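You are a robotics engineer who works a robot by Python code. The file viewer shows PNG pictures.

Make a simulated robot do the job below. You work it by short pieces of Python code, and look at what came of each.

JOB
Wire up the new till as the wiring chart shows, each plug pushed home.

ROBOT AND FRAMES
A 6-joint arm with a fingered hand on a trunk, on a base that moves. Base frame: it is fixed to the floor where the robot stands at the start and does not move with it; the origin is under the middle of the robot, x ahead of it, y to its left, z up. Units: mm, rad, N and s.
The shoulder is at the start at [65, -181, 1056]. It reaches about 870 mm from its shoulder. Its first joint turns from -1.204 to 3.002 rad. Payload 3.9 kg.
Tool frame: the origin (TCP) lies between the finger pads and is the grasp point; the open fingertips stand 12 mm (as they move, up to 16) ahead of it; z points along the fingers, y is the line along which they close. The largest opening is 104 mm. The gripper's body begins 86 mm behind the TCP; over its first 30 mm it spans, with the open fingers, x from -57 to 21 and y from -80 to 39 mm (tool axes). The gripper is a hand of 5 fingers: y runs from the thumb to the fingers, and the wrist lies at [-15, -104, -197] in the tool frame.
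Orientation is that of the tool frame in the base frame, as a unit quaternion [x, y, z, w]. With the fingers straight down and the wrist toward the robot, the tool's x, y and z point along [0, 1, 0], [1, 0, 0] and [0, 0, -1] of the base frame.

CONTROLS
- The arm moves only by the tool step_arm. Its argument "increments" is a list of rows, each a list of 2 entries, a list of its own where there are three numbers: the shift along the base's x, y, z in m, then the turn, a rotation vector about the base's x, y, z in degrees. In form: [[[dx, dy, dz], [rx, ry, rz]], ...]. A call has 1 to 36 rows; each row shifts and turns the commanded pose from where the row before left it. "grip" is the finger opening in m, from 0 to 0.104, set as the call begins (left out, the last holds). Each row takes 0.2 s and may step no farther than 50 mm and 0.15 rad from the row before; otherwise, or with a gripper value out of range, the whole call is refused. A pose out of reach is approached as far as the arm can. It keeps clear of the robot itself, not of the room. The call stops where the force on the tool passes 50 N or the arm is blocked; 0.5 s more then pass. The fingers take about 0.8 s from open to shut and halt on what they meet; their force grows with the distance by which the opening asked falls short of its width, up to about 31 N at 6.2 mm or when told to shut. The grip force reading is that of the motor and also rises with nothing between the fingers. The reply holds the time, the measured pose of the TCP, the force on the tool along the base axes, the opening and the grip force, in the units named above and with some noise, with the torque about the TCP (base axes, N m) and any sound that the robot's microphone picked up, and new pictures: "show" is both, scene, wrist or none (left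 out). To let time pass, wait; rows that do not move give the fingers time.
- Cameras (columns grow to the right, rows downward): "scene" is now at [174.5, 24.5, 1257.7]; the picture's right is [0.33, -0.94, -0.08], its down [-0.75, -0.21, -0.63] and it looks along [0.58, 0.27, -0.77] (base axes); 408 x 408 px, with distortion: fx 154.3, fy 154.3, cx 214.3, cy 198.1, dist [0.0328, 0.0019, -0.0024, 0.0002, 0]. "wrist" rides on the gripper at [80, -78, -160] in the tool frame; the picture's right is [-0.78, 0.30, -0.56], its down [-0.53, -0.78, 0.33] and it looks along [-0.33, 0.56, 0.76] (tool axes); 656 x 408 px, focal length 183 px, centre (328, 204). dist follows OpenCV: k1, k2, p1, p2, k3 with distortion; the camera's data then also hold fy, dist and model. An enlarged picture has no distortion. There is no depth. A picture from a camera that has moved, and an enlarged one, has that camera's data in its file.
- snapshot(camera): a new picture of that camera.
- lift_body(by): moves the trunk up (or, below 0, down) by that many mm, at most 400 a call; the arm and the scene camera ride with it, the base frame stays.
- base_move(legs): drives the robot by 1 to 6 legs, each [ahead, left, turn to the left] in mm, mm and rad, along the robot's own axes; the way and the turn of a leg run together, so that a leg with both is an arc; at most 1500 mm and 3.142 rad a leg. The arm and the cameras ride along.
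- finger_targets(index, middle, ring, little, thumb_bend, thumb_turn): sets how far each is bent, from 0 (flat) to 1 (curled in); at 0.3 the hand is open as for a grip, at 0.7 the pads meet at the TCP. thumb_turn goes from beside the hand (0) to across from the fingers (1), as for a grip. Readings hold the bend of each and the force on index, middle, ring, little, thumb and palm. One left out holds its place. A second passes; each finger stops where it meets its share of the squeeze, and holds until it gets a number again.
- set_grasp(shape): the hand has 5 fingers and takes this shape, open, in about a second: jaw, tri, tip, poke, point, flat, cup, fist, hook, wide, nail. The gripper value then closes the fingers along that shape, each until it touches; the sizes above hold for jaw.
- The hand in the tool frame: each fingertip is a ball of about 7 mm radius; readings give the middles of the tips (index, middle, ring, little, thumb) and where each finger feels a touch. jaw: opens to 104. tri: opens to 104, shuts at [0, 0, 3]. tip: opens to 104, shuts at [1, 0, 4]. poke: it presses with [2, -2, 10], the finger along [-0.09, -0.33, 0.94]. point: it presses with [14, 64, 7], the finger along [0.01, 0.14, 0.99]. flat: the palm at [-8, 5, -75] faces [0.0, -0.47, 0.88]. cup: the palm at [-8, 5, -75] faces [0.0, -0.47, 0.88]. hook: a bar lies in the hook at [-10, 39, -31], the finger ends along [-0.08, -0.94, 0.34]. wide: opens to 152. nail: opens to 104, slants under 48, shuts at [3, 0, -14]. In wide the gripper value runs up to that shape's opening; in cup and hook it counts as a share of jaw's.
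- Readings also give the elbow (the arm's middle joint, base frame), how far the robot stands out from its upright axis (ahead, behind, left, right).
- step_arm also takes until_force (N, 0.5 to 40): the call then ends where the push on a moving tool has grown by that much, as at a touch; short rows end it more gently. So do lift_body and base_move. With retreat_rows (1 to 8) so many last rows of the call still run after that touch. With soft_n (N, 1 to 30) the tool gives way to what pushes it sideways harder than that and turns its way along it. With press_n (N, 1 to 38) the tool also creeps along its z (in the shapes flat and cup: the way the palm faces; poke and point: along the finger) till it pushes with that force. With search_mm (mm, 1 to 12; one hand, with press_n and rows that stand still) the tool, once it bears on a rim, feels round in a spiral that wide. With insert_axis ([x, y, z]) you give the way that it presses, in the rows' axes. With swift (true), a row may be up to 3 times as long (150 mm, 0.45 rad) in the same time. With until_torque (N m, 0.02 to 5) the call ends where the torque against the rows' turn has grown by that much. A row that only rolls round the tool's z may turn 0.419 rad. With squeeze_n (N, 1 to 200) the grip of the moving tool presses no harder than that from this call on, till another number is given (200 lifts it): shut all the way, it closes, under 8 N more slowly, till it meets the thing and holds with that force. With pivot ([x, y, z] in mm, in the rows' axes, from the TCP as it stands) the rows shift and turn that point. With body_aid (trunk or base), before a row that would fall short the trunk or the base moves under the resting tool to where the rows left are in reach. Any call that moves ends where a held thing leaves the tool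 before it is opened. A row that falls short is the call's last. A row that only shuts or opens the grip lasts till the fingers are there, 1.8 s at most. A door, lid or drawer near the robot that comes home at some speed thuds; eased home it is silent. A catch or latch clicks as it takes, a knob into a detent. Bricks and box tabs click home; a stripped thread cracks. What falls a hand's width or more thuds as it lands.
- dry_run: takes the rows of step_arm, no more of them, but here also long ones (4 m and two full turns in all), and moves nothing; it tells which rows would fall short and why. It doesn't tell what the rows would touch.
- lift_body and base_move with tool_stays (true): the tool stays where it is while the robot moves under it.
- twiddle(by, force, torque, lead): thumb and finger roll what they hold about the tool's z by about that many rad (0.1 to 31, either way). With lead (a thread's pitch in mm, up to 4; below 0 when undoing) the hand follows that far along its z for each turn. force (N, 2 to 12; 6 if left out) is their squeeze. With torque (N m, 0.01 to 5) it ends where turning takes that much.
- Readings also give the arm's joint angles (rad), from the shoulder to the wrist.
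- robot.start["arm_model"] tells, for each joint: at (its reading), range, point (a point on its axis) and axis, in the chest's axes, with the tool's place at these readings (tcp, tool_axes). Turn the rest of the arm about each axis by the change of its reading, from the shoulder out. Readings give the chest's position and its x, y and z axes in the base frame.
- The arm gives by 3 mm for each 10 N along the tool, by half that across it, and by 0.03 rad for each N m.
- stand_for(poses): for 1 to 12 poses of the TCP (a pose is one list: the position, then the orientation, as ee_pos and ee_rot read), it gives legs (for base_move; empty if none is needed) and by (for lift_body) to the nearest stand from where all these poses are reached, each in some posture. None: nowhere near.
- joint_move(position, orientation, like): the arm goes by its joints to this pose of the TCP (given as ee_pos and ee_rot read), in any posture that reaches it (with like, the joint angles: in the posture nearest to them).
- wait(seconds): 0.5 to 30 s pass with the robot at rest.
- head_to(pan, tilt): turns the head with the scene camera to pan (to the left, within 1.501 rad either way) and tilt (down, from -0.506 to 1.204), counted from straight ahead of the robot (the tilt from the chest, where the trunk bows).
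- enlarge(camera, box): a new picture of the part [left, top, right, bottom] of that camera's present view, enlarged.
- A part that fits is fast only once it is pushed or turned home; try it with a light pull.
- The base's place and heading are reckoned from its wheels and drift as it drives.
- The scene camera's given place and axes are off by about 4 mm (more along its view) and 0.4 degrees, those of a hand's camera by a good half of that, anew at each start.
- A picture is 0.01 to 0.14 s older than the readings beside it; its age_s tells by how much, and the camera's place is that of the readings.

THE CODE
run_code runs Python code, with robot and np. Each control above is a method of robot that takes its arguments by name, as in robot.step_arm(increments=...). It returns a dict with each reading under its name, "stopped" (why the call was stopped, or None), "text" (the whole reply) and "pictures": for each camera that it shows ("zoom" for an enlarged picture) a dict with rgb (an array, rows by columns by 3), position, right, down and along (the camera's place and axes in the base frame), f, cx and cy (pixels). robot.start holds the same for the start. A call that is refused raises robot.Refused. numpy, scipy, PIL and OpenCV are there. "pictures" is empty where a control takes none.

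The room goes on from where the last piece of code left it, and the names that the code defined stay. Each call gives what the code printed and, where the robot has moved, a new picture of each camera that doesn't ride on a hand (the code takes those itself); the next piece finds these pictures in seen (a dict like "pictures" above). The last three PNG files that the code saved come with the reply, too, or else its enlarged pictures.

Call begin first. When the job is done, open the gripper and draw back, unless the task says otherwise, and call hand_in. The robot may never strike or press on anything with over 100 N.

Request:
begin()

```text
The code runs in /workdir/runs/start0.
time_s: 0.0
ee_pos: [487.5, -535.5, 1064.7]
ee_rot: [0.707, 0.708, 0.0, -0.001]
wrist_force: [-0.2, -0.8, 0.4]
wrist_torque: [0.01, -0.02, 0.02]
finger_gap: 103.7
gripper_force: 0.0
shape: jaw
bend: [0.3, 0.3, 0.3, 0.3, 0.3, 0.97]
finger forces: [0.1, 0.0, 0.0, 0.0, 0.0, 0.0]
fingertips: [[5.7, 57.7, 2.6], [-10.5, 58.6, 4.7], [-27.6, 59.0, -0.1], [-43.5, 57.1, -18.5], [0.0, -59.0, 1.4]]
joint angles: [1.285, 1.042, 0.0, 1.606, 1.054, -2.016, 0.031]
elbow: [224.4, -467.1, 1003.3]
trunk travel left (down, up): [-172.0, 285.0]
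robot x, y, heading: [-0.5, 1.3, 0.003]
stands out: [564.0, 284.0, 284.0, 598.0]
chest position: [28.7, -5.1, 1062.1]
chest axes: [[0.9771, 0.0009, -0.2129], [0.0, 1.0, 0.0041], [0.2129, -0.004, 0.9771]]
head pan, tilt: [0.349, 0.686]
at 0 s; pictures: scene
```

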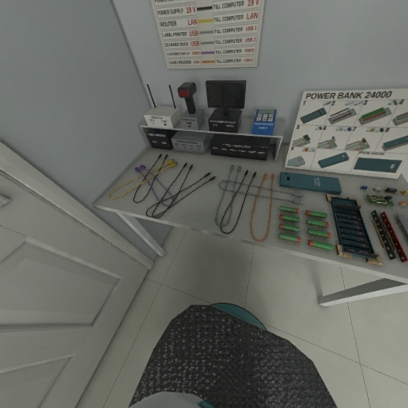

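```python
import numpy as np
from PIL import Image
print(robot.start.keys())
print(robot.start['arm_model'])
def save(p,name,scale=1):
    im=Image.fromarray(np.asarray(p['rgb']).astype(np.uint8))
    if scale!=1: im=im.resize((int(im.width*scale),int(im.height*scale)),Image.LANCZOS)
    im.save(name)
r=robot.enlarge(camera='scene',box=[150,0,270,80]); p=r['pictures']['zoom']; print(p.keys(),p['rgb'].shape); save(p,'a.png')
r=robot.enlarge(camera='scene',box=[135,70,295,170]); save(r['pictures']['zoom'],'b.png')
r=robot.enlarge(camera='scene',box=[95,140,295,260]); save(r['pictures']['zoom'],'c.png')
print(r['text'])
```

```text
dict_keys(['stopped', 'text', 'time_s', 'ee_pos', 'ee_rot', 'wrist_force', 'wrist_torque', 'finger_gap', 'gripper_force', 'shape', 'bend', 'finger forces', 'fingertips', 'joint angles', 'elbow', 'trunk travel left (down, up)', 'robot x, y, heading', 'stands out', 'chest position', 'chest axes', 'head pan, tilt', 'pictures', 'arm_model'])
{'at': [1.28543, 1.04249, 0.0, 1.60658, 1.05383, -2.01551, 0.03089], 'range': [[-1.15192, 2.96706], [-0.40143, 2.56563], [0.0, 0.0], [0.03491, 2.51327], [-2.86234, 2.86234], [-2.00713, 2.00713], [-3.00197, 3.00197]], 'point': [[37.4, -107.3, 1.1], [37.4, -177.0, 1.4], [85.3, -262.8, -12.2], [205.6, -463.0, -15.4], [245.8, -485.5, 75.1], [300.9, -540.0, 275.7], [342.6, -540.4, 239.9]], 'axis': [[-0.0009, -1.0, 0.004], [-0.2795, -0.0036, -0.9602], [0.0, 0.0, 0.0], [-0.8297, -0.5024, 0.2434], [0.262, 0.0345, 0.9644], [0.0184, -0.9994, 0.0307], [0.7583, -0.0061, -0.6519]], 'slides': [False, False, False, False, False, False, False], 'tcp': [445.0, -526.5, 105.2], 'tool_axes': [[0.0017, 1.0, -0.0073], [0.977, -0.0001, 0.2133], [0.2133, -0.0075, -0.977]]}
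dict_keys(['position', 'right', 'down', 'along', 'f', 'cx', 'cy', 'age_s', 'rgb']) (408, 408, 3)
2.07 times; it has an f, cx and cy of its own
at 0 s; pictures: a.png, b.png, c.png
```

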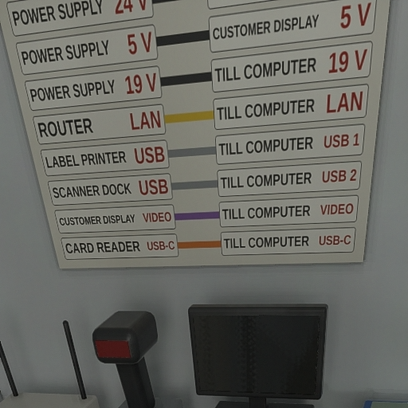

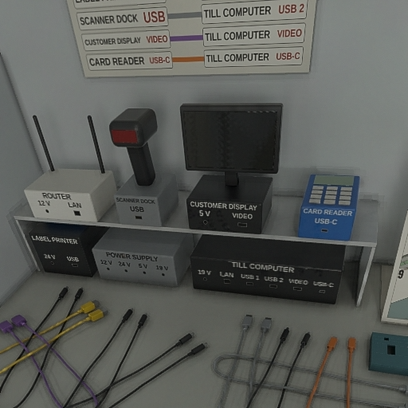

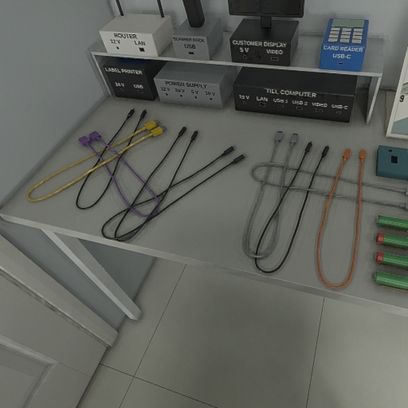

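```python
r=robot.head_to(pan=0.4,tilt=0.1); save(r['pictures']['scene'],'a.png',2)
print(r['text'])
r=robot.enlarge(camera='scene',box=[150,40,290,180]); save(r['pictures']['zoom'],'b.png',2)
```

```text
time_s: 1.4
ee_pos: [487.1, -535.2, 1064.7]
ee_rot: [0.707, 0.708, 0.0, -0.002]
wrist_force: [0.3, -0.6, 0.2]
wrist_torque: [0.01, -0.01, -0.01]
finger_gap: 103.7
gripper_force: 0.0
shape: jaw
bend: [0.3, 0.3, 0.3, 0.3, 0.3, 0.97]
finger forces: [0.1, 0.0, 0.1, 0.0, 0.0, 0.1]
fingertips: [[5.7, 57.7, 2.6], [-10.5, 58.6, 4.7], [-27.6, 59.0, -0.1], [-43.5, 57.1, -18.5], [0.0, -59.0, 1.4]]
joint angles: [1.285, 1.044, 0.0, 1.607, 1.056, -2.016, 0.033]
elbow: [224.4, -467.1, 1003.3]
trunk travel left (down, up): [-172.0, 285.0]
robot x, y, heading: [-0.5, 1.3, 0.003]
stands out: [564.0, 284.0, 284.0, 598.0]
chest position: [28.7, -5.1, 1062.1]
chest axes: [[0.9771, 0.0009, -0.2128], [0.0, 1.0, 0.0041], [0.2128, -0.004, 0.9771]]
head pan, tilt: [0.401, 0.099]
at 1 s; pictures: scene, a.png, b.png
```

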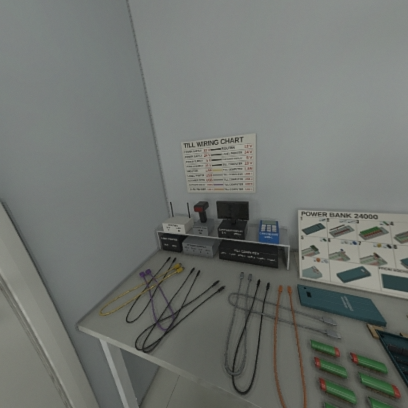

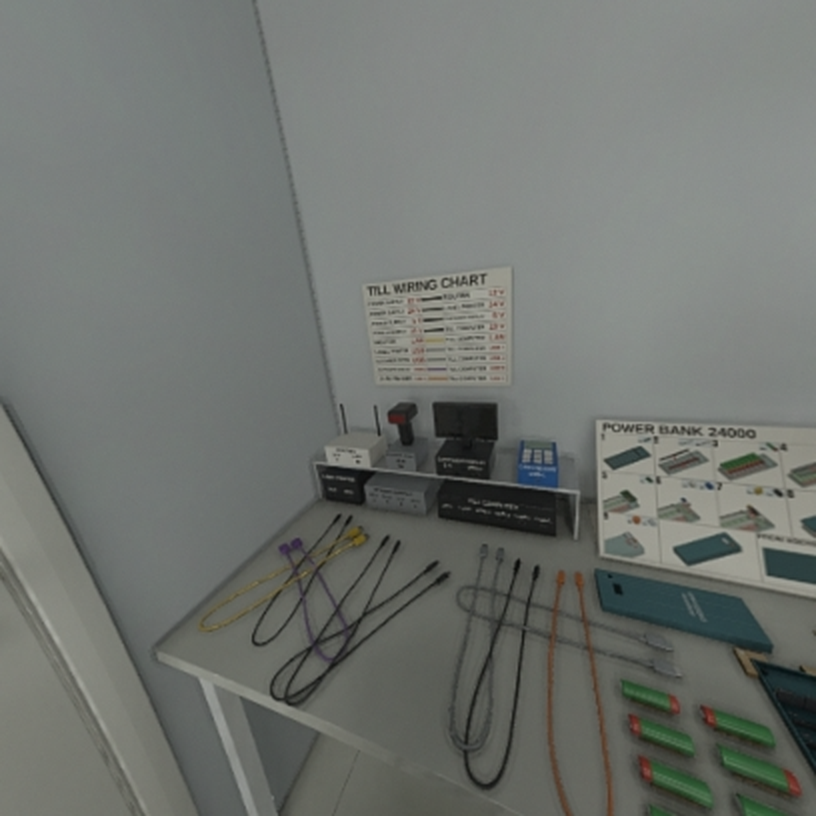

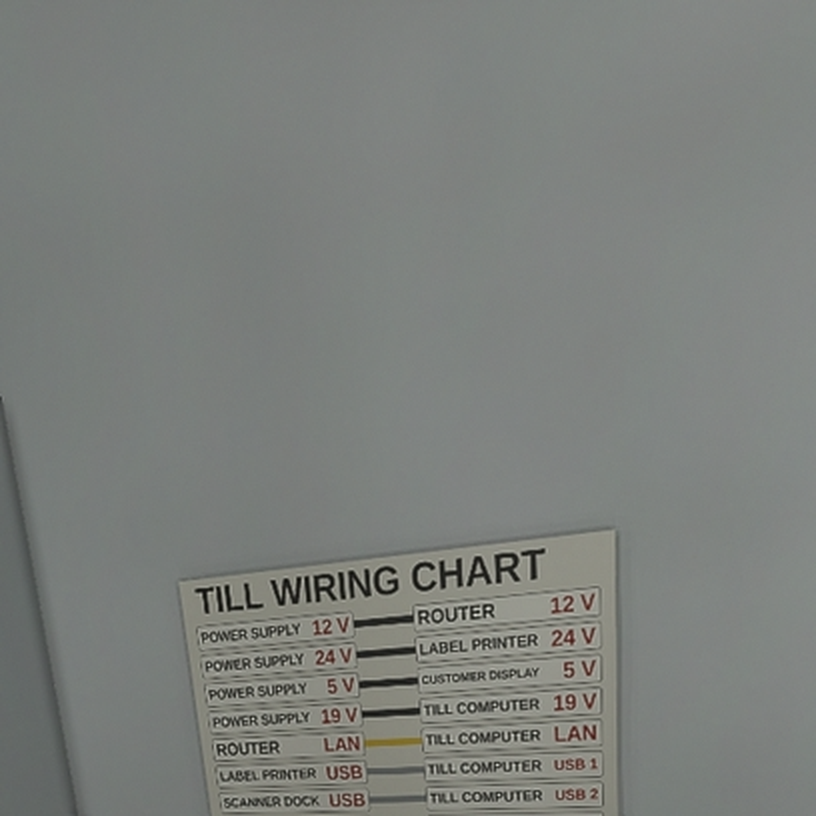

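```python
r=robot.enlarge(camera='scene',box=[178,125,262,200]); save(r['pictures']['zoom'],'a.png',2)
r=robot.enlarge(camera='scene',box=[150,190,226,266]); save(r['pictures']['zoom'],'b.png',2)
r=robot.enlarge(camera='scene',box=[214,195,294,275]); save(r['pictures']['zoom'],'c.png',2)
```

```text
at 1 s; pictures: a.png, b.png, c.png
```

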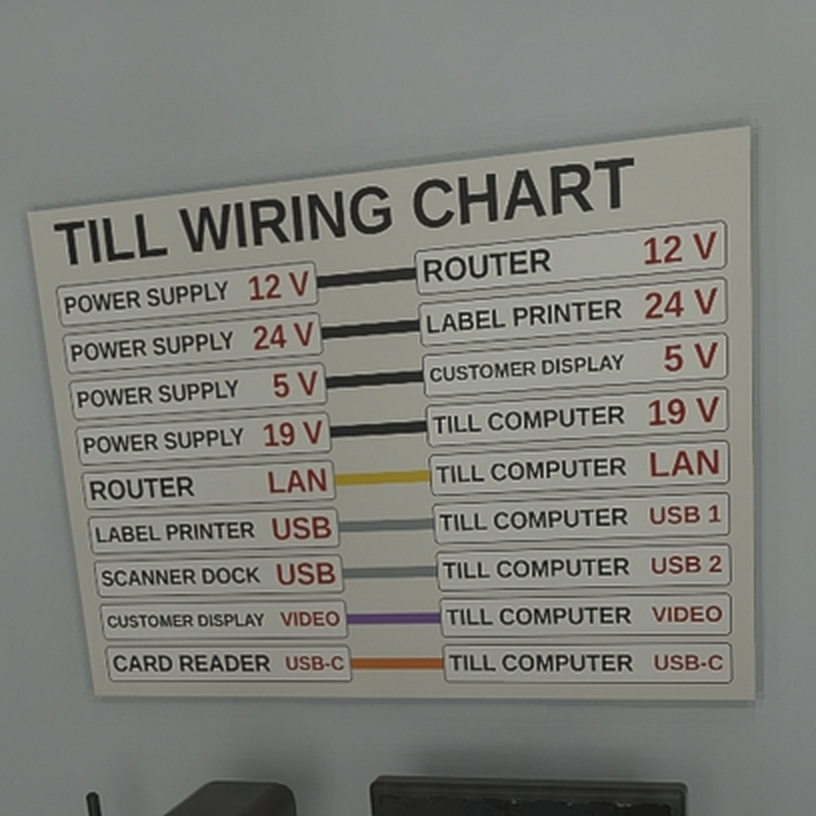

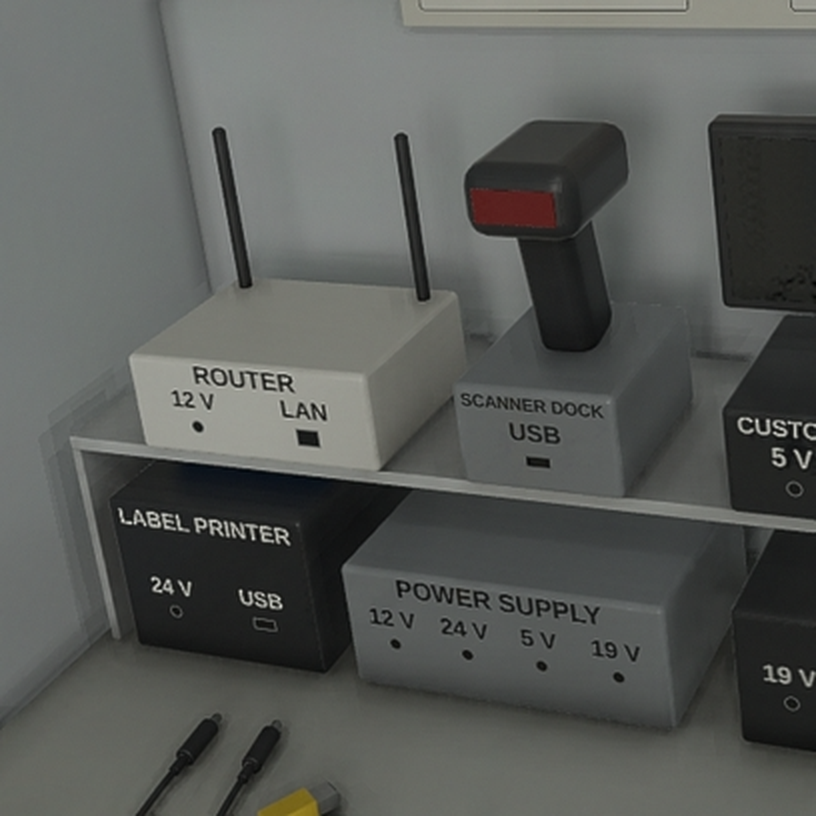

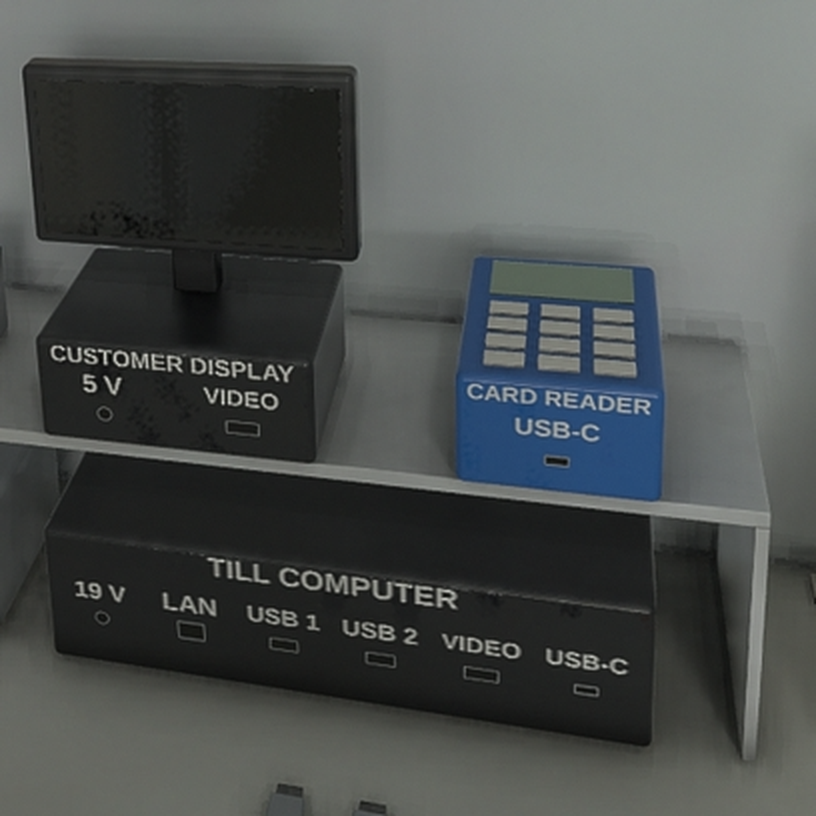

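```python
r=robot.enlarge(camera='scene',box=[130,245,230,345]); save(r['pictures']['zoom'],'a.png',2)
r=robot.enlarge(camera='scene',box=[222,260,302,340]); save(r['pictures']['zoom'],'b.png',2)
r=robot.enlarge(camera='scene',box=[275,280,355,360]); save(r['pictures']['zoom'],'c.png',2)
r=robot.snapshot(camera='scene');print({k:v for k,v in r['pictures']['scene'].items() if k!='rgb'})
r=robot.snapshot(camera='wrist');print({k:v for k,v in r['pictures']['wrist'].items() if k!='rgb'})
import time
```

```text
{'position': array([ 190.6,   31.1, 1309.7]), 'right': array([ 0.3817, -0.9202, -0.0869]), 'down': array([-0.3011, -0.0349, -0.953 ]), 'along': array([ 0.8739,  0.3899, -0.2904]), 'f': 154.3, 'cx': 214.3, 'cy': 198.1, 'fy': 154.3, 'dist': array([ 0.0328,  0.0019, -0.0024,  0.0002,  0.    ]), 'model': 'radial', 'age_s': 0.047}
{'position': array([ 409.4, -455. , 1226.3]), 'right': array([ 0.2976, -0.7758,  0.5564]), 'down': array([-0.7773, -0.5353, -0.3306]), 'along': array([ 0.5543, -0.3341, -0.7624]), 'f': 183.0, 'cx': 328.0, 'cy': 204.0, 'age_s': 0.046}
at 1 s; pictures: a.png, b.png, c.png
```

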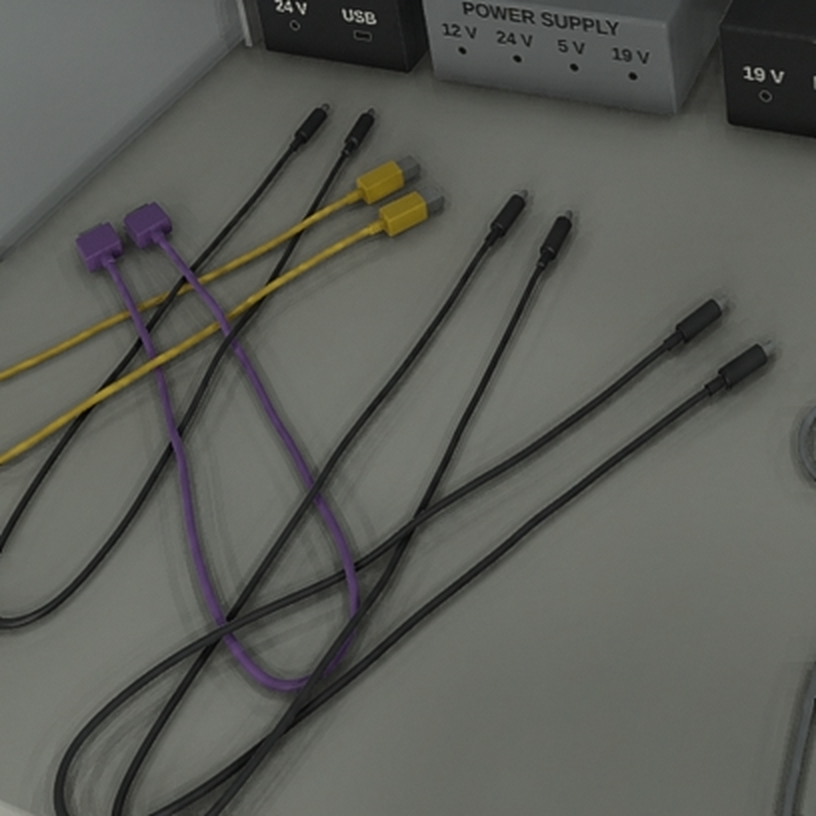

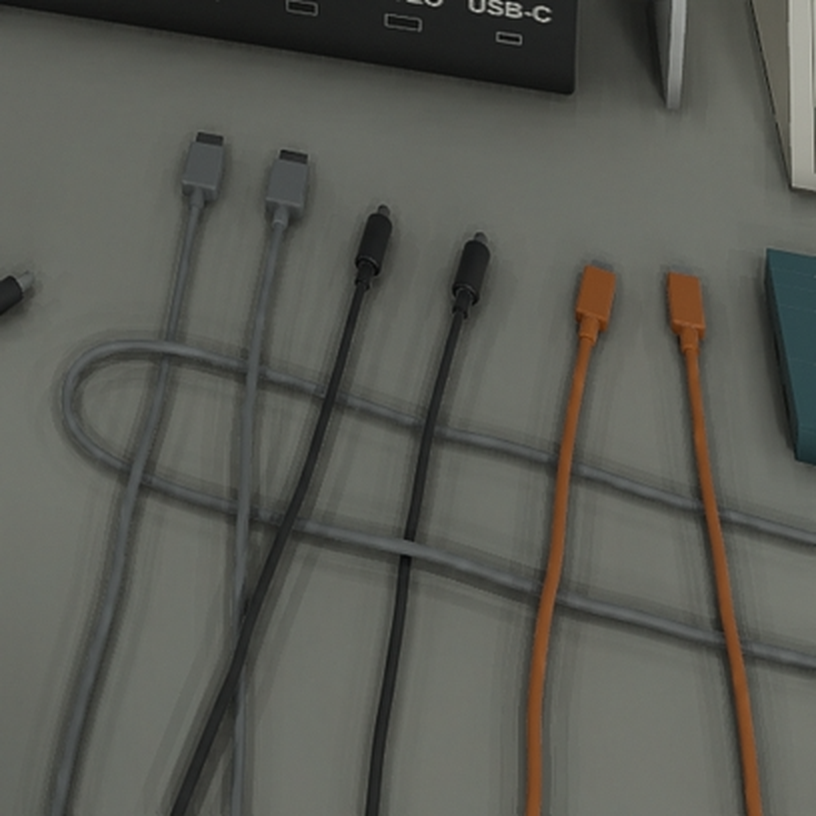

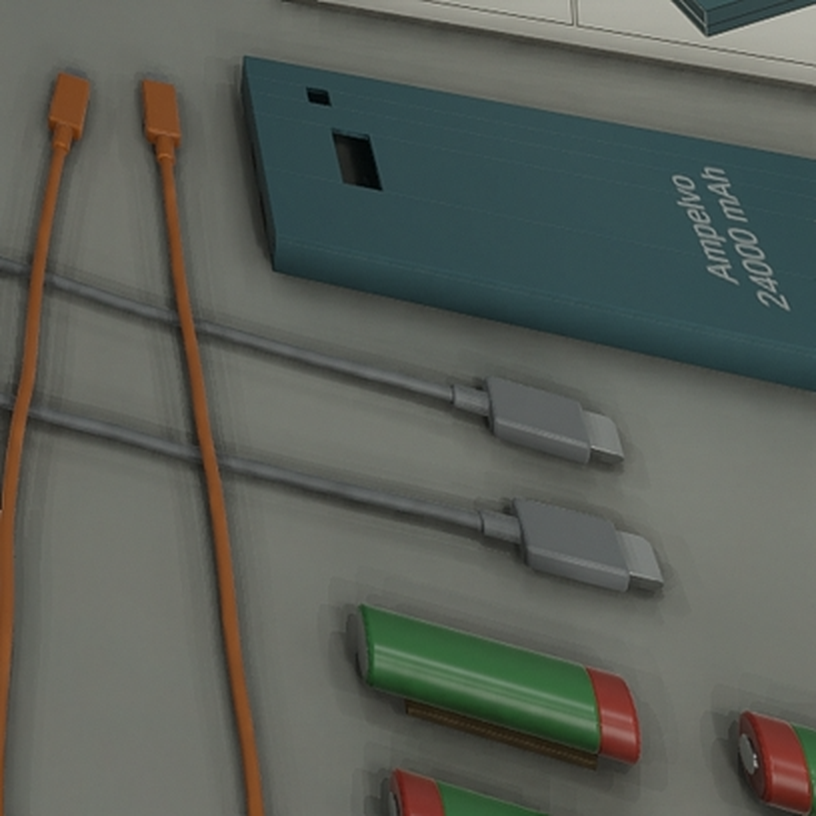

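```python
import cv2
from scipy.spatial.transform import Rotation as Rot
from PIL import ImageDraw
np.set_printoptions(precision=2,suppress=True,linewidth=160)
def ray(p,u,v):
    f=p['f'];fy=p.get('fy',f)
    if 'dist' in p and p['dist'] is not None and np.any(np.asarray(p['dist'])!=0):
        K=np.array([[f,0,p['cx']],[0,fy,p['cy']],[0,0,1.]])
        x,y=cv2.undistortPointsIter(np.array([[[u,v]]],float),K,np.asarray(p['dist'],float),None,None,(3,50,1e-9))[0,0]
    else: x,y=(u-p['cx'])/f,(v-p['cy'])/fy
    d=x*np.asarray(p['right'])+y*np.asarray(p['down'])+np.asarray(p['along'])
    return np.asarray(p['position'],float),d/np.linalg.norm(d)
def proj(p,X):
    d=np.asarray(X,float)-p['position']
    c=np.array([d@p['right'],d@p['down'],d@p['along']])
    x,y=c[0]/c[2],c[1]/c[2]
    if 'dist' in p and p['dist'] is not None:
        k1,k2,p1,p2,k3=p['dist'];r2=x*x+y*y;s=1+k1*r2+k2*r2*r2+k3*r2**3
        x,y=x*s+2*p1*x*y+p2*(r2+2*x*x),y*s+p1*(r2+2*y*y)+2*p2*x*y
    return np.array([p['cx']+p['f']*x,p['cy']+p.get('fy',p['f'])*y])
def tri(obs):
    A=np.zeros((3,3));b=np.zeros(3);rs=[]
    for p,u,v in obs:
        o,d=ray(p,u,v);M=np.eye(3)-np.outer(d,d);A+=M;b+=M@o;rs.append((o,M))
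    X=np.linalg.solve(A,b)
    return X,np.array([np.linalg.norm(M@(X-o)) for o,M in rs])
def onz(p,u,v,z):
    o,d=ray(p,u,v);return o+d*(z-o[2])/d[2]
def onplane(p,u,v,P0,n):
    o,d=ray(p,u,v);return o+d*((np.asarray(P0)-o)@n)/(d@n)
def zoom(cam,box): return robot.enlarge(camera=cam,box=[float(b) for b in box])['pictures']['zoom']
def snap(cam): return robot.snapshot(camera=cam)['pictures'][cam]
def zoomat(cam,X,half,p=None):
    p=p or snap(cam);u,v=proj(p,X)
    H,W=p['rgb'].shape[:2]
    hw=half*W/H
    u=min(max(u,hw),W-hw);v=min(max(v,half),H-half)
    return zoom(cam,[u-hw,v-half,u+hw,v+half])
def brief(r):
    print('t',r['time_s'],'pos',r['ee_pos'],'rot',r['ee_rot'],'F',r['wrist_force'],'T',r['wrist_torque'],'gap',r['finger_gap'],'gf',r['gripper_force'],'ff',r['finger forces'],'stop',r['stopped'])
r=robot.head_to(pan=0.4,tilt=0.45)
A1=zoom('scene',[150,130,290,270]); save(A1,'a.png',2)
r=robot.lift_body(by=-170);print(r['text'])
A2=zoom('scene',[150,100,290,240]); save(A2,'b.png',2)
print(A1['position'],A2['position'])
```

```text
time_s: 5.3
ee_pos: [486.4, -535.5, 897.3]
ee_rot: [0.707, 0.707, 0.001, 0.0]
wrist_force: [-0.3, 0.0, 0.6]
wrist_torque: [0.01, 0.01, -0.03]
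finger_gap: 103.8
gripper_force: 0.0
shape: jaw
bend: [0.3, 0.3, 0.3, 0.3, 0.3, 0.97]
finger forces: [0.1, 0.0, 0.0, 0.0, 0.0, 0.0]
fingertips: [[5.7, 57.7, 2.6], [-10.5, 58.6, 4.7], [-27.6, 59.0, -0.1], [-43.5, 57.1, -18.5], [0.0, -59.0, 1.4]]
joint angles: [1.525, 1.386, 0.0, 1.742, 1.443, -1.941, 0.176]
elbow: [207.1, -508.3, 834.6]
trunk travel left (down, up): [-2.0, 455.0]
robot x, y, heading: [-0.6, 1.3, 0.003]
stands out: [563.0, 284.0, 284.0, 598.0]
chest position: [107.5, -3.7, 861.6]
chest axes: [[0.8598, 0.002, -0.5106], [0.0001, 1.0, 0.0041], [0.5106, -0.0036, 0.8598]]
head pan, tilt: [0.401, 0.449]
[ 183.4   31.1 1277.6] [ 322.8   32.2 1017.1]
at 5 s; pictures: scene, a.png, b.png
```

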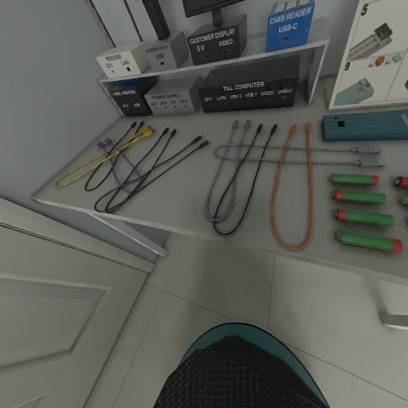

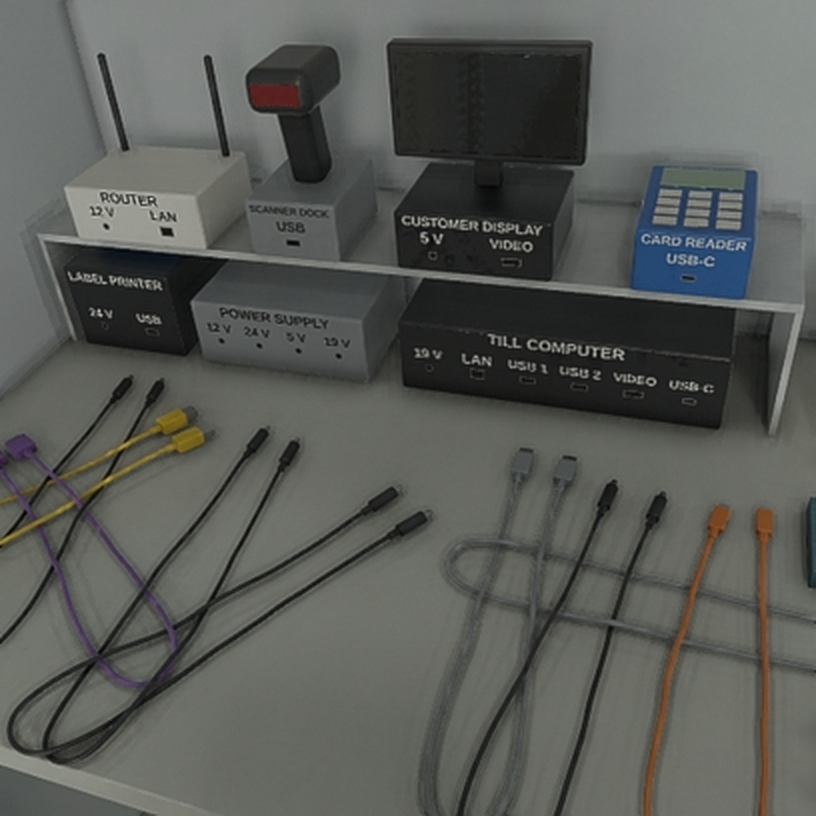

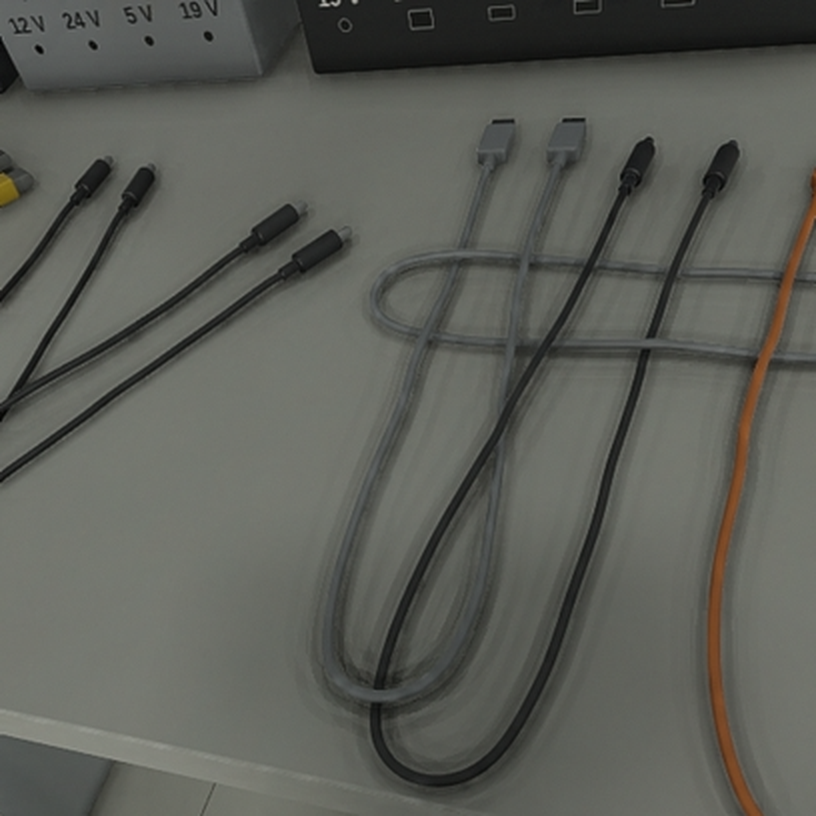

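```python
pts={'PS12':((221,341),(39,49)),'PS19':((338,356),(208,36)),'T19':((429,368),(345,25)),'TLAN':((477,373),(421,19)),'TU1':((528,380),(501,12)),
'tillBL':((404,386),(314,72)),'psBR':((368,380),(261,76)),'blk':((427,514),(347,233)),'blk2':((662,494),(733,143))}
for k,(a,b) in pts.items():
    print(k,tri([(A1,a[0]/2,a[1]/2),(A2,b[0]/2,b[1]/2)]))
r=robot.head_to(pan=0.55,tilt=0.05)
B1=zoom('scene',[110,70,220,180]); save(B1,'a.png',2)
B2=zoom('scene',[200,60,330,190]); save(B2,'b.png',2)
```

```text
PS12 (array([828.79, 518.52, 775.72]), array([1.37, 1.37]))
PS19 (array([835.58, 387.96, 775.92]), array([1.14, 1.14]))
T19 (array([837.59, 293.19, 777.73]), array([0.8, 0.8]))
TLAN (array([844.26, 247.76, 775.93]), array([0.71, 0.71]))
TU1 (array([842.51, 198.81, 778.5 ]), array([0.23, 0.23]))
tillBL (array([836.5 , 320.48, 751.54]), array([0.58, 0.58]))
psBR (array([840.03, 360.9 , 748.25]), array([0.44, 0.44]))
blk (array([678.24, 237.92, 751.46]), array([2.03, 2.03]))
blk2 (array([746.77,  62.82, 759.57]), array([0.76, 0.76]))
at 7 s; pictures: scene, a.png, b.png
```

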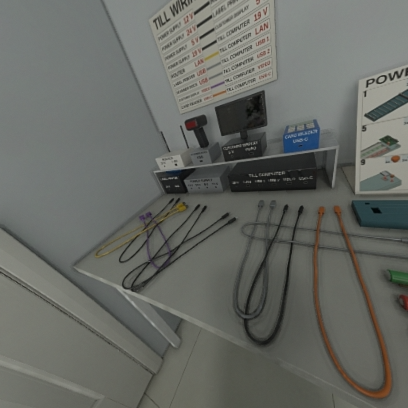

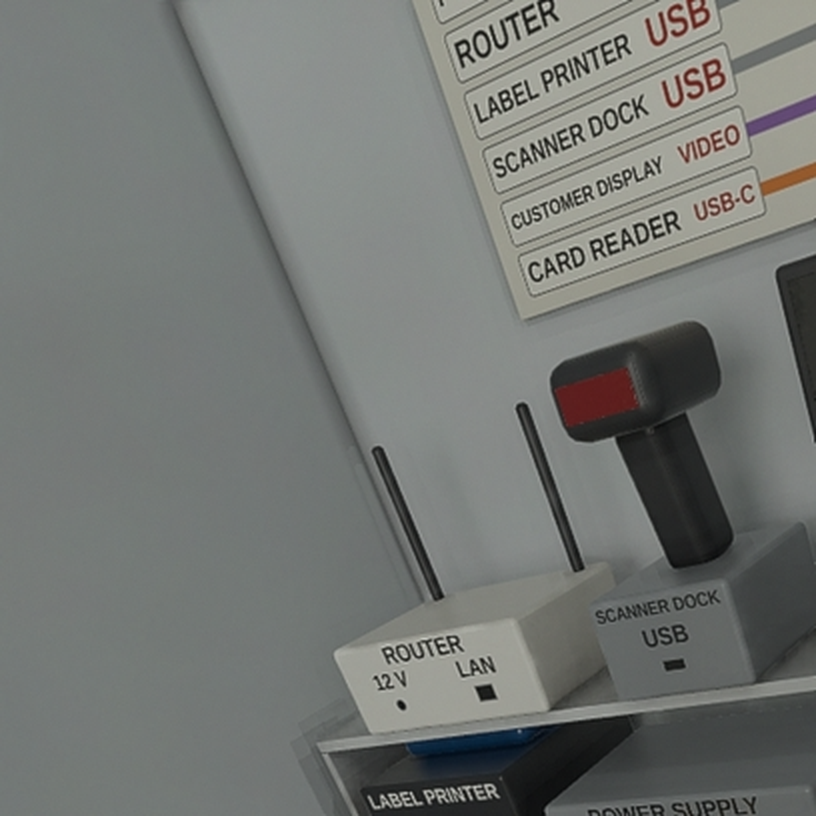

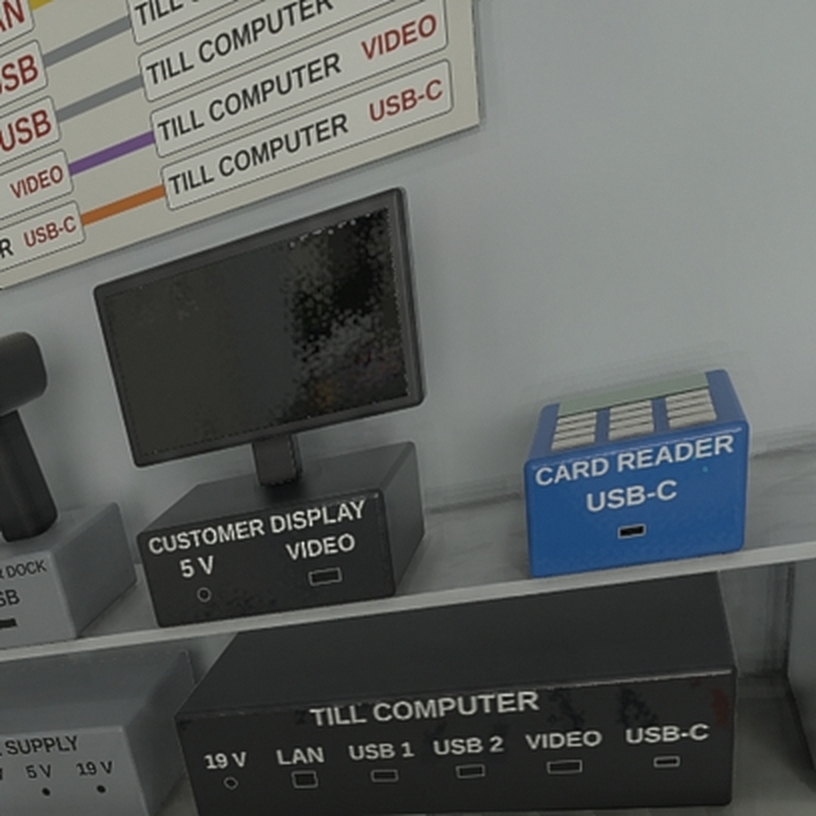

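```python
def projN(p,X):
    d=X-p['position']
    c0,c1,c2=d@p['right'],d@p['down'],d@p['along']
    c2=np.where(c2>1e-6,c2,1e-6)
    x,y=c0/c2,c1/c2
    if 'dist' in p and p['dist'] is not None:
        k1,k2,p1,p2,k3=p['dist'];r2=x*x+y*y;s=1+k1*r2+k2*r2*r2+k3*r2**3
        x,y=x*s+2*p1*x*y+p2*(r2+2*x*x),y*s+p1*(r2+2*y*y)+2*p2*x*y
    return (p['cx']+p['f']*x).astype(np.float32),(p['cy']+p.get('fy',p['f'])*y).astype(np.float32)
def ortho(ps,x0,x1,y0,y1,z,s,name,grid=50,gain=1.0):
    xs=x1-np.arange(int((x1-x0)*s))/s; ys=y1-np.arange(int((y1-y0)*s))/s
    X=np.stack([*np.meshgrid(xs,ys,indexing='ij')],-1);X=np.concatenate([X,np.full(X.shape[:2]+(1,),z)],-1)
    out=np.zeros(X.shape,np.uint8)
    for p in ps:
        u,v=projN(p,X);H,W=p['rgb'].shape[:2]
        m=(u>=0)&(u<W-1)&(v>=0)&(v<H-1)
        im=cv2.remap(np.asarray(p['rgb'],np.uint8),u,v,cv2.INTER_CUBIC);out[m]=im[m]
    out=np.clip(out*gain,0,255).astype(np.uint8)
    im=Image.fromarray(out);d=ImageDraw.Draw(im,'RGBA')
    if grid:
      for x in np.arange(np.ceil(x0/grid)*grid,x1,grid):
        d.line([(0,(x1-x)*s),(im.width,(x1-x)*s)],fill=(0,255,255,50));d.text((2,(x1-x)*s),'%d'%x,fill=(255,255,0))
      for y in np.arange(np.ceil(y0/grid)*grid,y1,grid):
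        d.line([((y1-y)*s,0),((y1-y)*s,im.height)],fill=(0,255,255,50));d.text(((y1-y)*s,2),'%d'%y,fill=(255,255,0))
    if name: im.save(name)
    return out
r=robot.lift_body(by=300);print(r['text'])
r=robot.head_to(pan=0.45,tilt=0.7)
S=r['pictures']['scene']
tiles=[zoomat('scene',[x,y,750],42,S) for x in (800,620,480) for y in (750,520,290,60,-170)]
ortho([S]+tiles,350,1000,-300,900,752,1.1,'a.png',gain=1.4);
```

```text
time_s: 10.6
ee_pos: [488.5, -534.8, 1193.2]
ee_rot: [0.708, 0.707, 0.001, 0.001]
wrist_force: [-0.3, -0.2, 0.1]
wrist_torque: [0.02, -0.01, 0.02]
finger_gap: 103.8
gripper_force: 0.1
shape: jaw
bend: [0.3, 0.3, 0.3, 0.3, 0.3, 0.97]
finger forces: [0.0, 0.1, 0.1, 0.0, 0.0, 0.0]
fingertips: [[5.7, 57.7, 2.6], [-10.5, 58.6, 4.7], [-27.6, 59.0, -0.1], [-43.5, 57.1, -18.5], [0.0, -59.0, 1.4]]
joint angles: [1.227, 0.883, 0.0, 1.47, 0.84, -2.018, -0.089]
elbow: [231.7, -439.7, 1138.4]
trunk travel left (down, up): [-302.0, 155.0]
robot x, y, heading: [-0.5, 1.3, 0.003]
stands out: [565.0, 284.0, 284.0, 598.0]
chest position: [-11.2, -5.9, 1196.0]
chest axes: [[0.9977, 0.0003, -0.0671], [-0.0001, 1.0, 0.0041], [0.0671, -0.0041, 0.9977]]
head pan, tilt: [0.548, 0.051]
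at 12 s; pictures: scene, a.png
```

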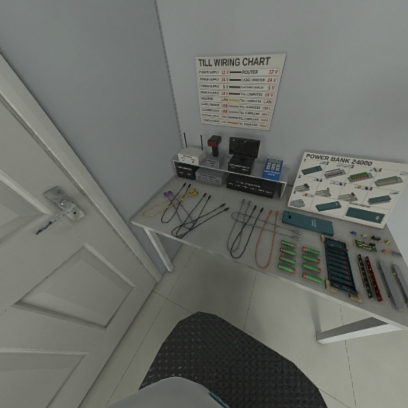

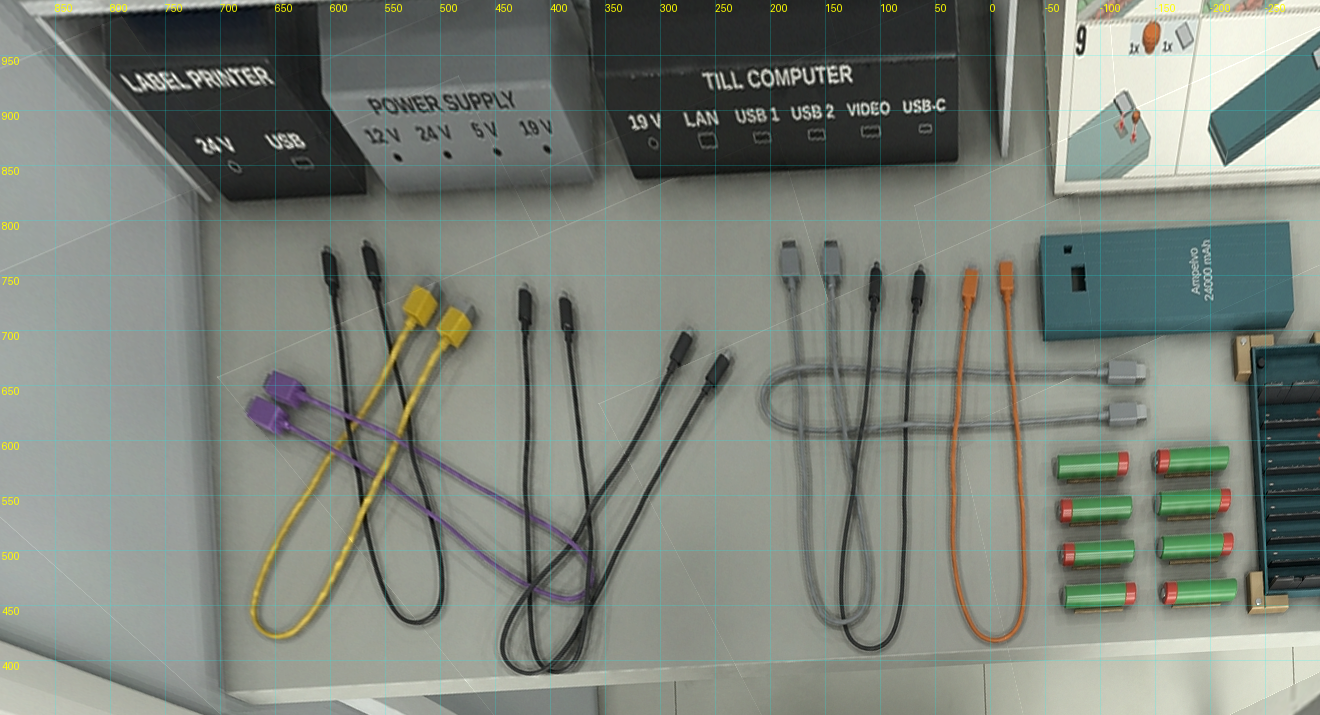

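```python
LAST={}
def upd(r):
    LAST.clear();LAST.update(r);return r
def state(): return upd(robot.wait(seconds=0.5))
def pose(r=None):
    r=r or LAST
    return np.array(r['ee_pos'],float),Rot.from_quat(r['ee_rot']).as_matrix()
r=robot.head_to(pan=-0.85,tilt=0.1)
ims=[]
for sh in ('tri','tip','nail'):
    r=upd(robot.set_grasp(shape=sh));print(sh,r['bend'],r['fingertips'],r['finger_gap'])
    for g in (0.048,0.035,0.022,0.012,0.0):
        r=upd(robot.step_arm(increments=[[[0,0,0],[0,0,0]]]*3,grip=g));print('  ',g,r['bend'],r['fingertips'],r['finger_gap'])
        if g==0.022:
            ims.append(zoomat('scene',pose()[0]+[0,0,90],55)['rgb'])
            w=snap('wrist')
save(w,'b.png',2)
Image.fromarray(np.hstack(ims)).save('a.png')
```

```text
tri [0.31, 0.3, 0.92, 0.92, 0.3, 0.97] [[8.8, 57.9, 2.5], [-9.5, 57.9, 4.1], [-25.7, -8.2, -51.3], [-36.0, -9.1, -56.7], [0.0, -59.0, 1.4]] 102.3
   0.048 [0.52, 0.52, 0.95, 0.96, 0.52, 1.0] [[8.7, 31.2, 4.9], [-9.6, 31.2, 3.9], [-24.9, -7.2, -54.7], [-36.8, -8.2, -62.0], [-0.2, -32.0, 3.2]] 47.4
   0.035 [0.57, 0.56, 0.95, 0.96, 0.56, 1.0] [[8.7, 24.8, 3.8], [-8.6, 25.0, 4.2], [-24.9, -7.2, -54.7], [-36.3, -8.2, -62.2], [-0.1, -24.3, 2.6]] 35.8
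   0.022 [0.61, 0.61, 0.95, 0.96, 0.63, 1.0] [[9.3, 18.6, 4.2], [-9.1, 17.9, 5.0], [-24.9, -7.2, -54.7], [-37.3, -8.5, -60.6], [-1.0, -18.0, 2.9]] 20.0
   0.012 [0.65, 0.65, 0.95, 0.96, 0.66, 1.0] [[9.2, 13.8, 3.9], [-8.9, 13.3, 4.4], [-24.9, -7.2, -54.7], [-36.3, -8.4, -61.5], [-0.9, -14.3, 2.1]] 11.5
   0.0 [0.72, 0.75, 0.99, 1.0, 0.78, 1.0] [[7.8, -1.7, 2.1], [-9.5, -7.3, -2.7], [-25.4, -7.5, -60.4], [-35.4, -8.5, -67.1], [0.4, 10.7, -4.2]] 0.0
tip [0.33, 0.92, 0.97, 0.98, 0.33, 0.99] [[1.8, 54.1, 4.3], [-9.2, -4.3, -46.0], [-24.6, -7.2, -58.6], [-36.4, -8.7, -64.6], [-2.2, -53.5, 2.7]] 95.4
   0.048 [0.51, 0.93, 0.95, 0.96, 0.52, 1.0] [[0.0, 31.6, 4.1], [-8.6, -4.0, -47.2], [-24.8, -6.6, -54.8], [-35.9, -7.8, -62.6], [0.5, -32.4, 2.9]] 48.1
   0.035 [0.56, 0.93, 0.95, 0.96, 0.58, 1.0] [[0.2, 23.7, 4.2], [-8.6, -4.0, -47.2], [-24.3, -7.2, -55.9], [-35.9, -7.8, -62.6], [0.2, -25.0, 2.8]] 31.9
   0.022 [0.61, 0.93, 0.95, 0.96, 0.62, 1.0] [[0.8, 18.1, 3.2], [-8.6, -4.0, -47.2], [-25.5, -6.6, -55.3], [-37.6, -8.2, -61.2], [0.2, -18.2, 3.4]] 20.4
   0.012 [0.65, 0.93, 0.95, 0.96, 0.65, 1.0] [[1.6, 11.7, 3.8], [-8.6, -4.0, -47.2], [-25.5, -6.6, -55.3], [-35.8, -8.1, -60.5], [0.4, -14.0, 3.0]] 11.3
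   0.0 [0.69, 0.96, 0.97, 0.98, 0.7, 1.0] [[1.5, 3.3, 4.3], [-8.5, -3.9, -51.6], [-24.7, -5.5, -59.8], [-36.2, -6.8, -64.2], [-0.9, -8.0, 3.9]] 0.0
nail [0.34, 0.93, 0.95, 0.96, 0.34, 0.98] [[0.6, 52.0, 4.9], [-9.0, -4.5, -46.6], [-25.2, -6.6, -54.9], [-36.0, -7.7, -61.7], [0.0, -57.4, 2.3]] 95.0
   0.048 [0.6, 0.93, 0.95, 0.96, 0.38, 1.0] [[0.8, 30.7, -13.7], [-9.0, -4.5, -46.6], [-25.2, -6.6, -54.9], [-36.1, -7.8, -61.3], [1.4, -32.1, -14.1]] 47.3
   0.035 [0.68, 0.93, 0.95, 0.96, 0.48, 1.0] [[2.5, 24.2, -13.7], [-9.0, -4.5, -46.6], [-25.2, -6.6, -54.9], [-37.0, -7.8, -60.7], [1.1, -24.9, -15.0]] 34.4
   0.022 [0.72, 0.93, 0.95, 0.96, 0.5, 1.0] [[3.2, 18.7, -14.0], [-9.0, -4.5, -46.6], [-25.2, -6.6, -54.9], [-36.5, -7.9, -61.9], [1.9, -19.3, -14.9]] 22.1
   0.012 [0.73, 0.93, 0.95, 0.96, 0.5, 1.0] [[2.9, 14.4, -14.0], [-9.0, -4.5, -46.6], [-25.2, -6.6, -54.9], [-36.6, -8.2, -62.0], [3.8, -14.0, -14.9]] 11.9
   0.0 [0.77, 0.99, 1.0, 1.0, 0.5, 1.0] [[5.3, 1.3, -15.1], [-8.3, -4.1, -56.2], [-25.4, -7.1, -63.2], [-35.6, -8.1, -67.8], [3.3, -7.3, -15.5]] 0.3
at 39 s; pictures: scene, b.png, a.png
```

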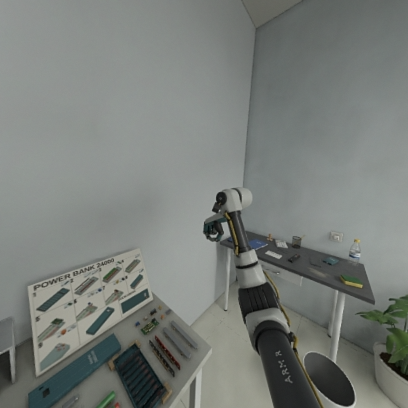

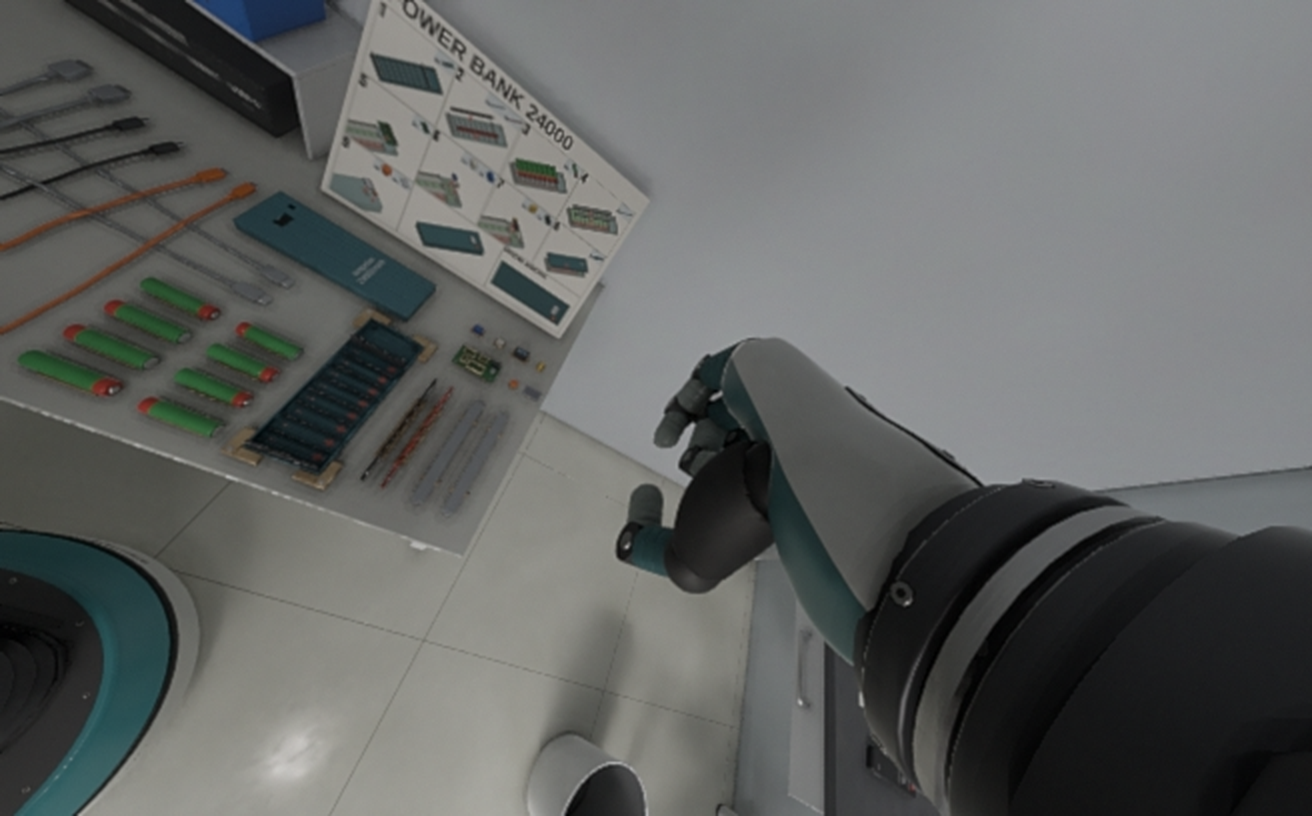

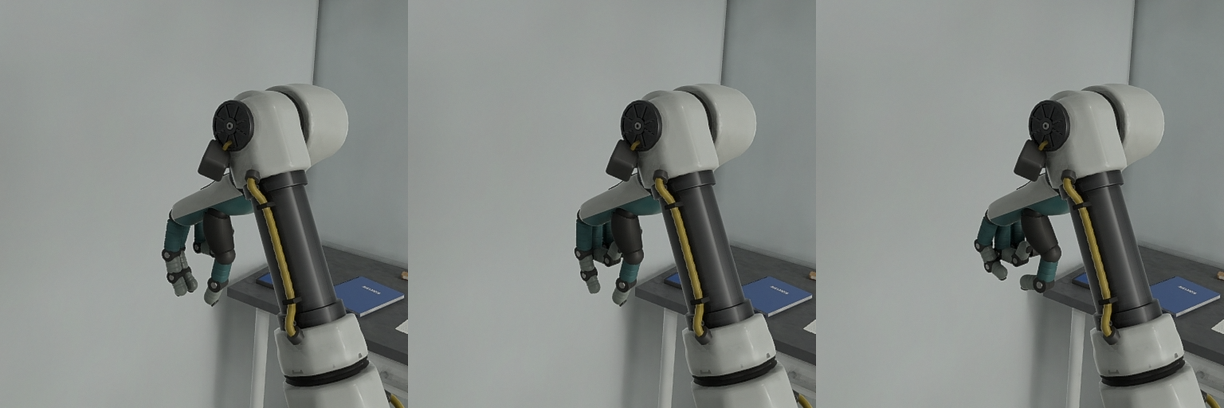

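```python
AM=robot.start['arm_model']
Q0=np.array(AM['at']);RNG=np.array(AM['range']);PT=np.array(AM['point']);AX=np.array(AM['axis'])
TCP0=np.array(AM['tcp']);TA0=np.array(AM['tool_axes']).T
u_,s_,v_=np.linalg.svd(TA0);TA0=u_@v_
def fkc(q):
    R=np.eye(3);t=np.zeros(3);pts=[];axs=[]
    for i in range(7):
        pts.append(R@PT[i]+t);axs.append(R@AX[i])
        if i==2: continue
        Ri=Rot.from_rotvec(AX[i]/np.linalg.norm(AX[i])*(q[i]-Q0[i])).as_matrix()
        t=t+R@(PT[i]-Ri@PT[i]);R=R@Ri
    return R@TCP0+t,R@TA0,np.array(pts),np.array(axs)
def chest(r=None):
    r=r or LAST
    return np.array(r['chest position']),np.array(r['chest axes']).T
def fk(q,ch=None):
    c,C=ch or chest();p,R,pts,axs=fkc(q)
    return c+C@p,C@R,pts@C.T+c,axs@C.T
p,R,pts,axs=fk(LAST['joint angles']);print(p,LAST['ee_pos']);print(R);print(pts,LAST['elbow'])
print('pts in tool',(pts-p)@R, axs@R)
r=upd(robot.step_arm(increments=[[[0,0,0],[0,0,0]]],grip=0.03))
r=robot.head_to(pan=0.3,tilt=1.2);save(r['pictures']['scene'],'a.png',2)
r=robot.head_to(pan=1.1,tilt=0.9);save(r['pictures']['scene'],'b.png',2);SW=r['pictures']['scene']
```

```text
[ 483.33 -531.73 1199.03] [487.0, -534.2, 1196.3]
[[ 0.    1.    0.01]
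 [ 1.   -0.   -0.01]
 [-0.01  0.01 -1.  ]]
[[  25.99 -113.19 1194.16]
 [  26.01 -182.89 1194.17]
 [  83.64 -259.74 1169.35]
 [ 230.1  -439.11 1138.7 ]
 [ 289.82 -469.22 1215.11]
 [ 377.92 -545.64 1395.78]
 [ 411.24 -545.96 1352.07]] [233.9, -438.7, 1140.2]
pts in tool [[ 418.37 -457.52    0.37]
 [ 348.67 -457.47    0.73]
 [ 271.98 -399.94   26.24]
 [  92.83 -253.57   58.56]
 [  62.34 -193.45  -17.38]
 [ -14.97 -104.42 -197.19]
 [ -15.05  -71.32 -153.32]] [[-1.   -0.    0.01]
 [ 0.   -0.4   0.92]
 [ 0.    0.    0.  ]
 [-0.63 -0.71 -0.31]
 [-0.08  0.45 -0.89]
 [-1.   -0.07  0.05]
 [-0.    0.6   0.8 ]]
at 46 s; pictures: scene, a.png, b.png
```

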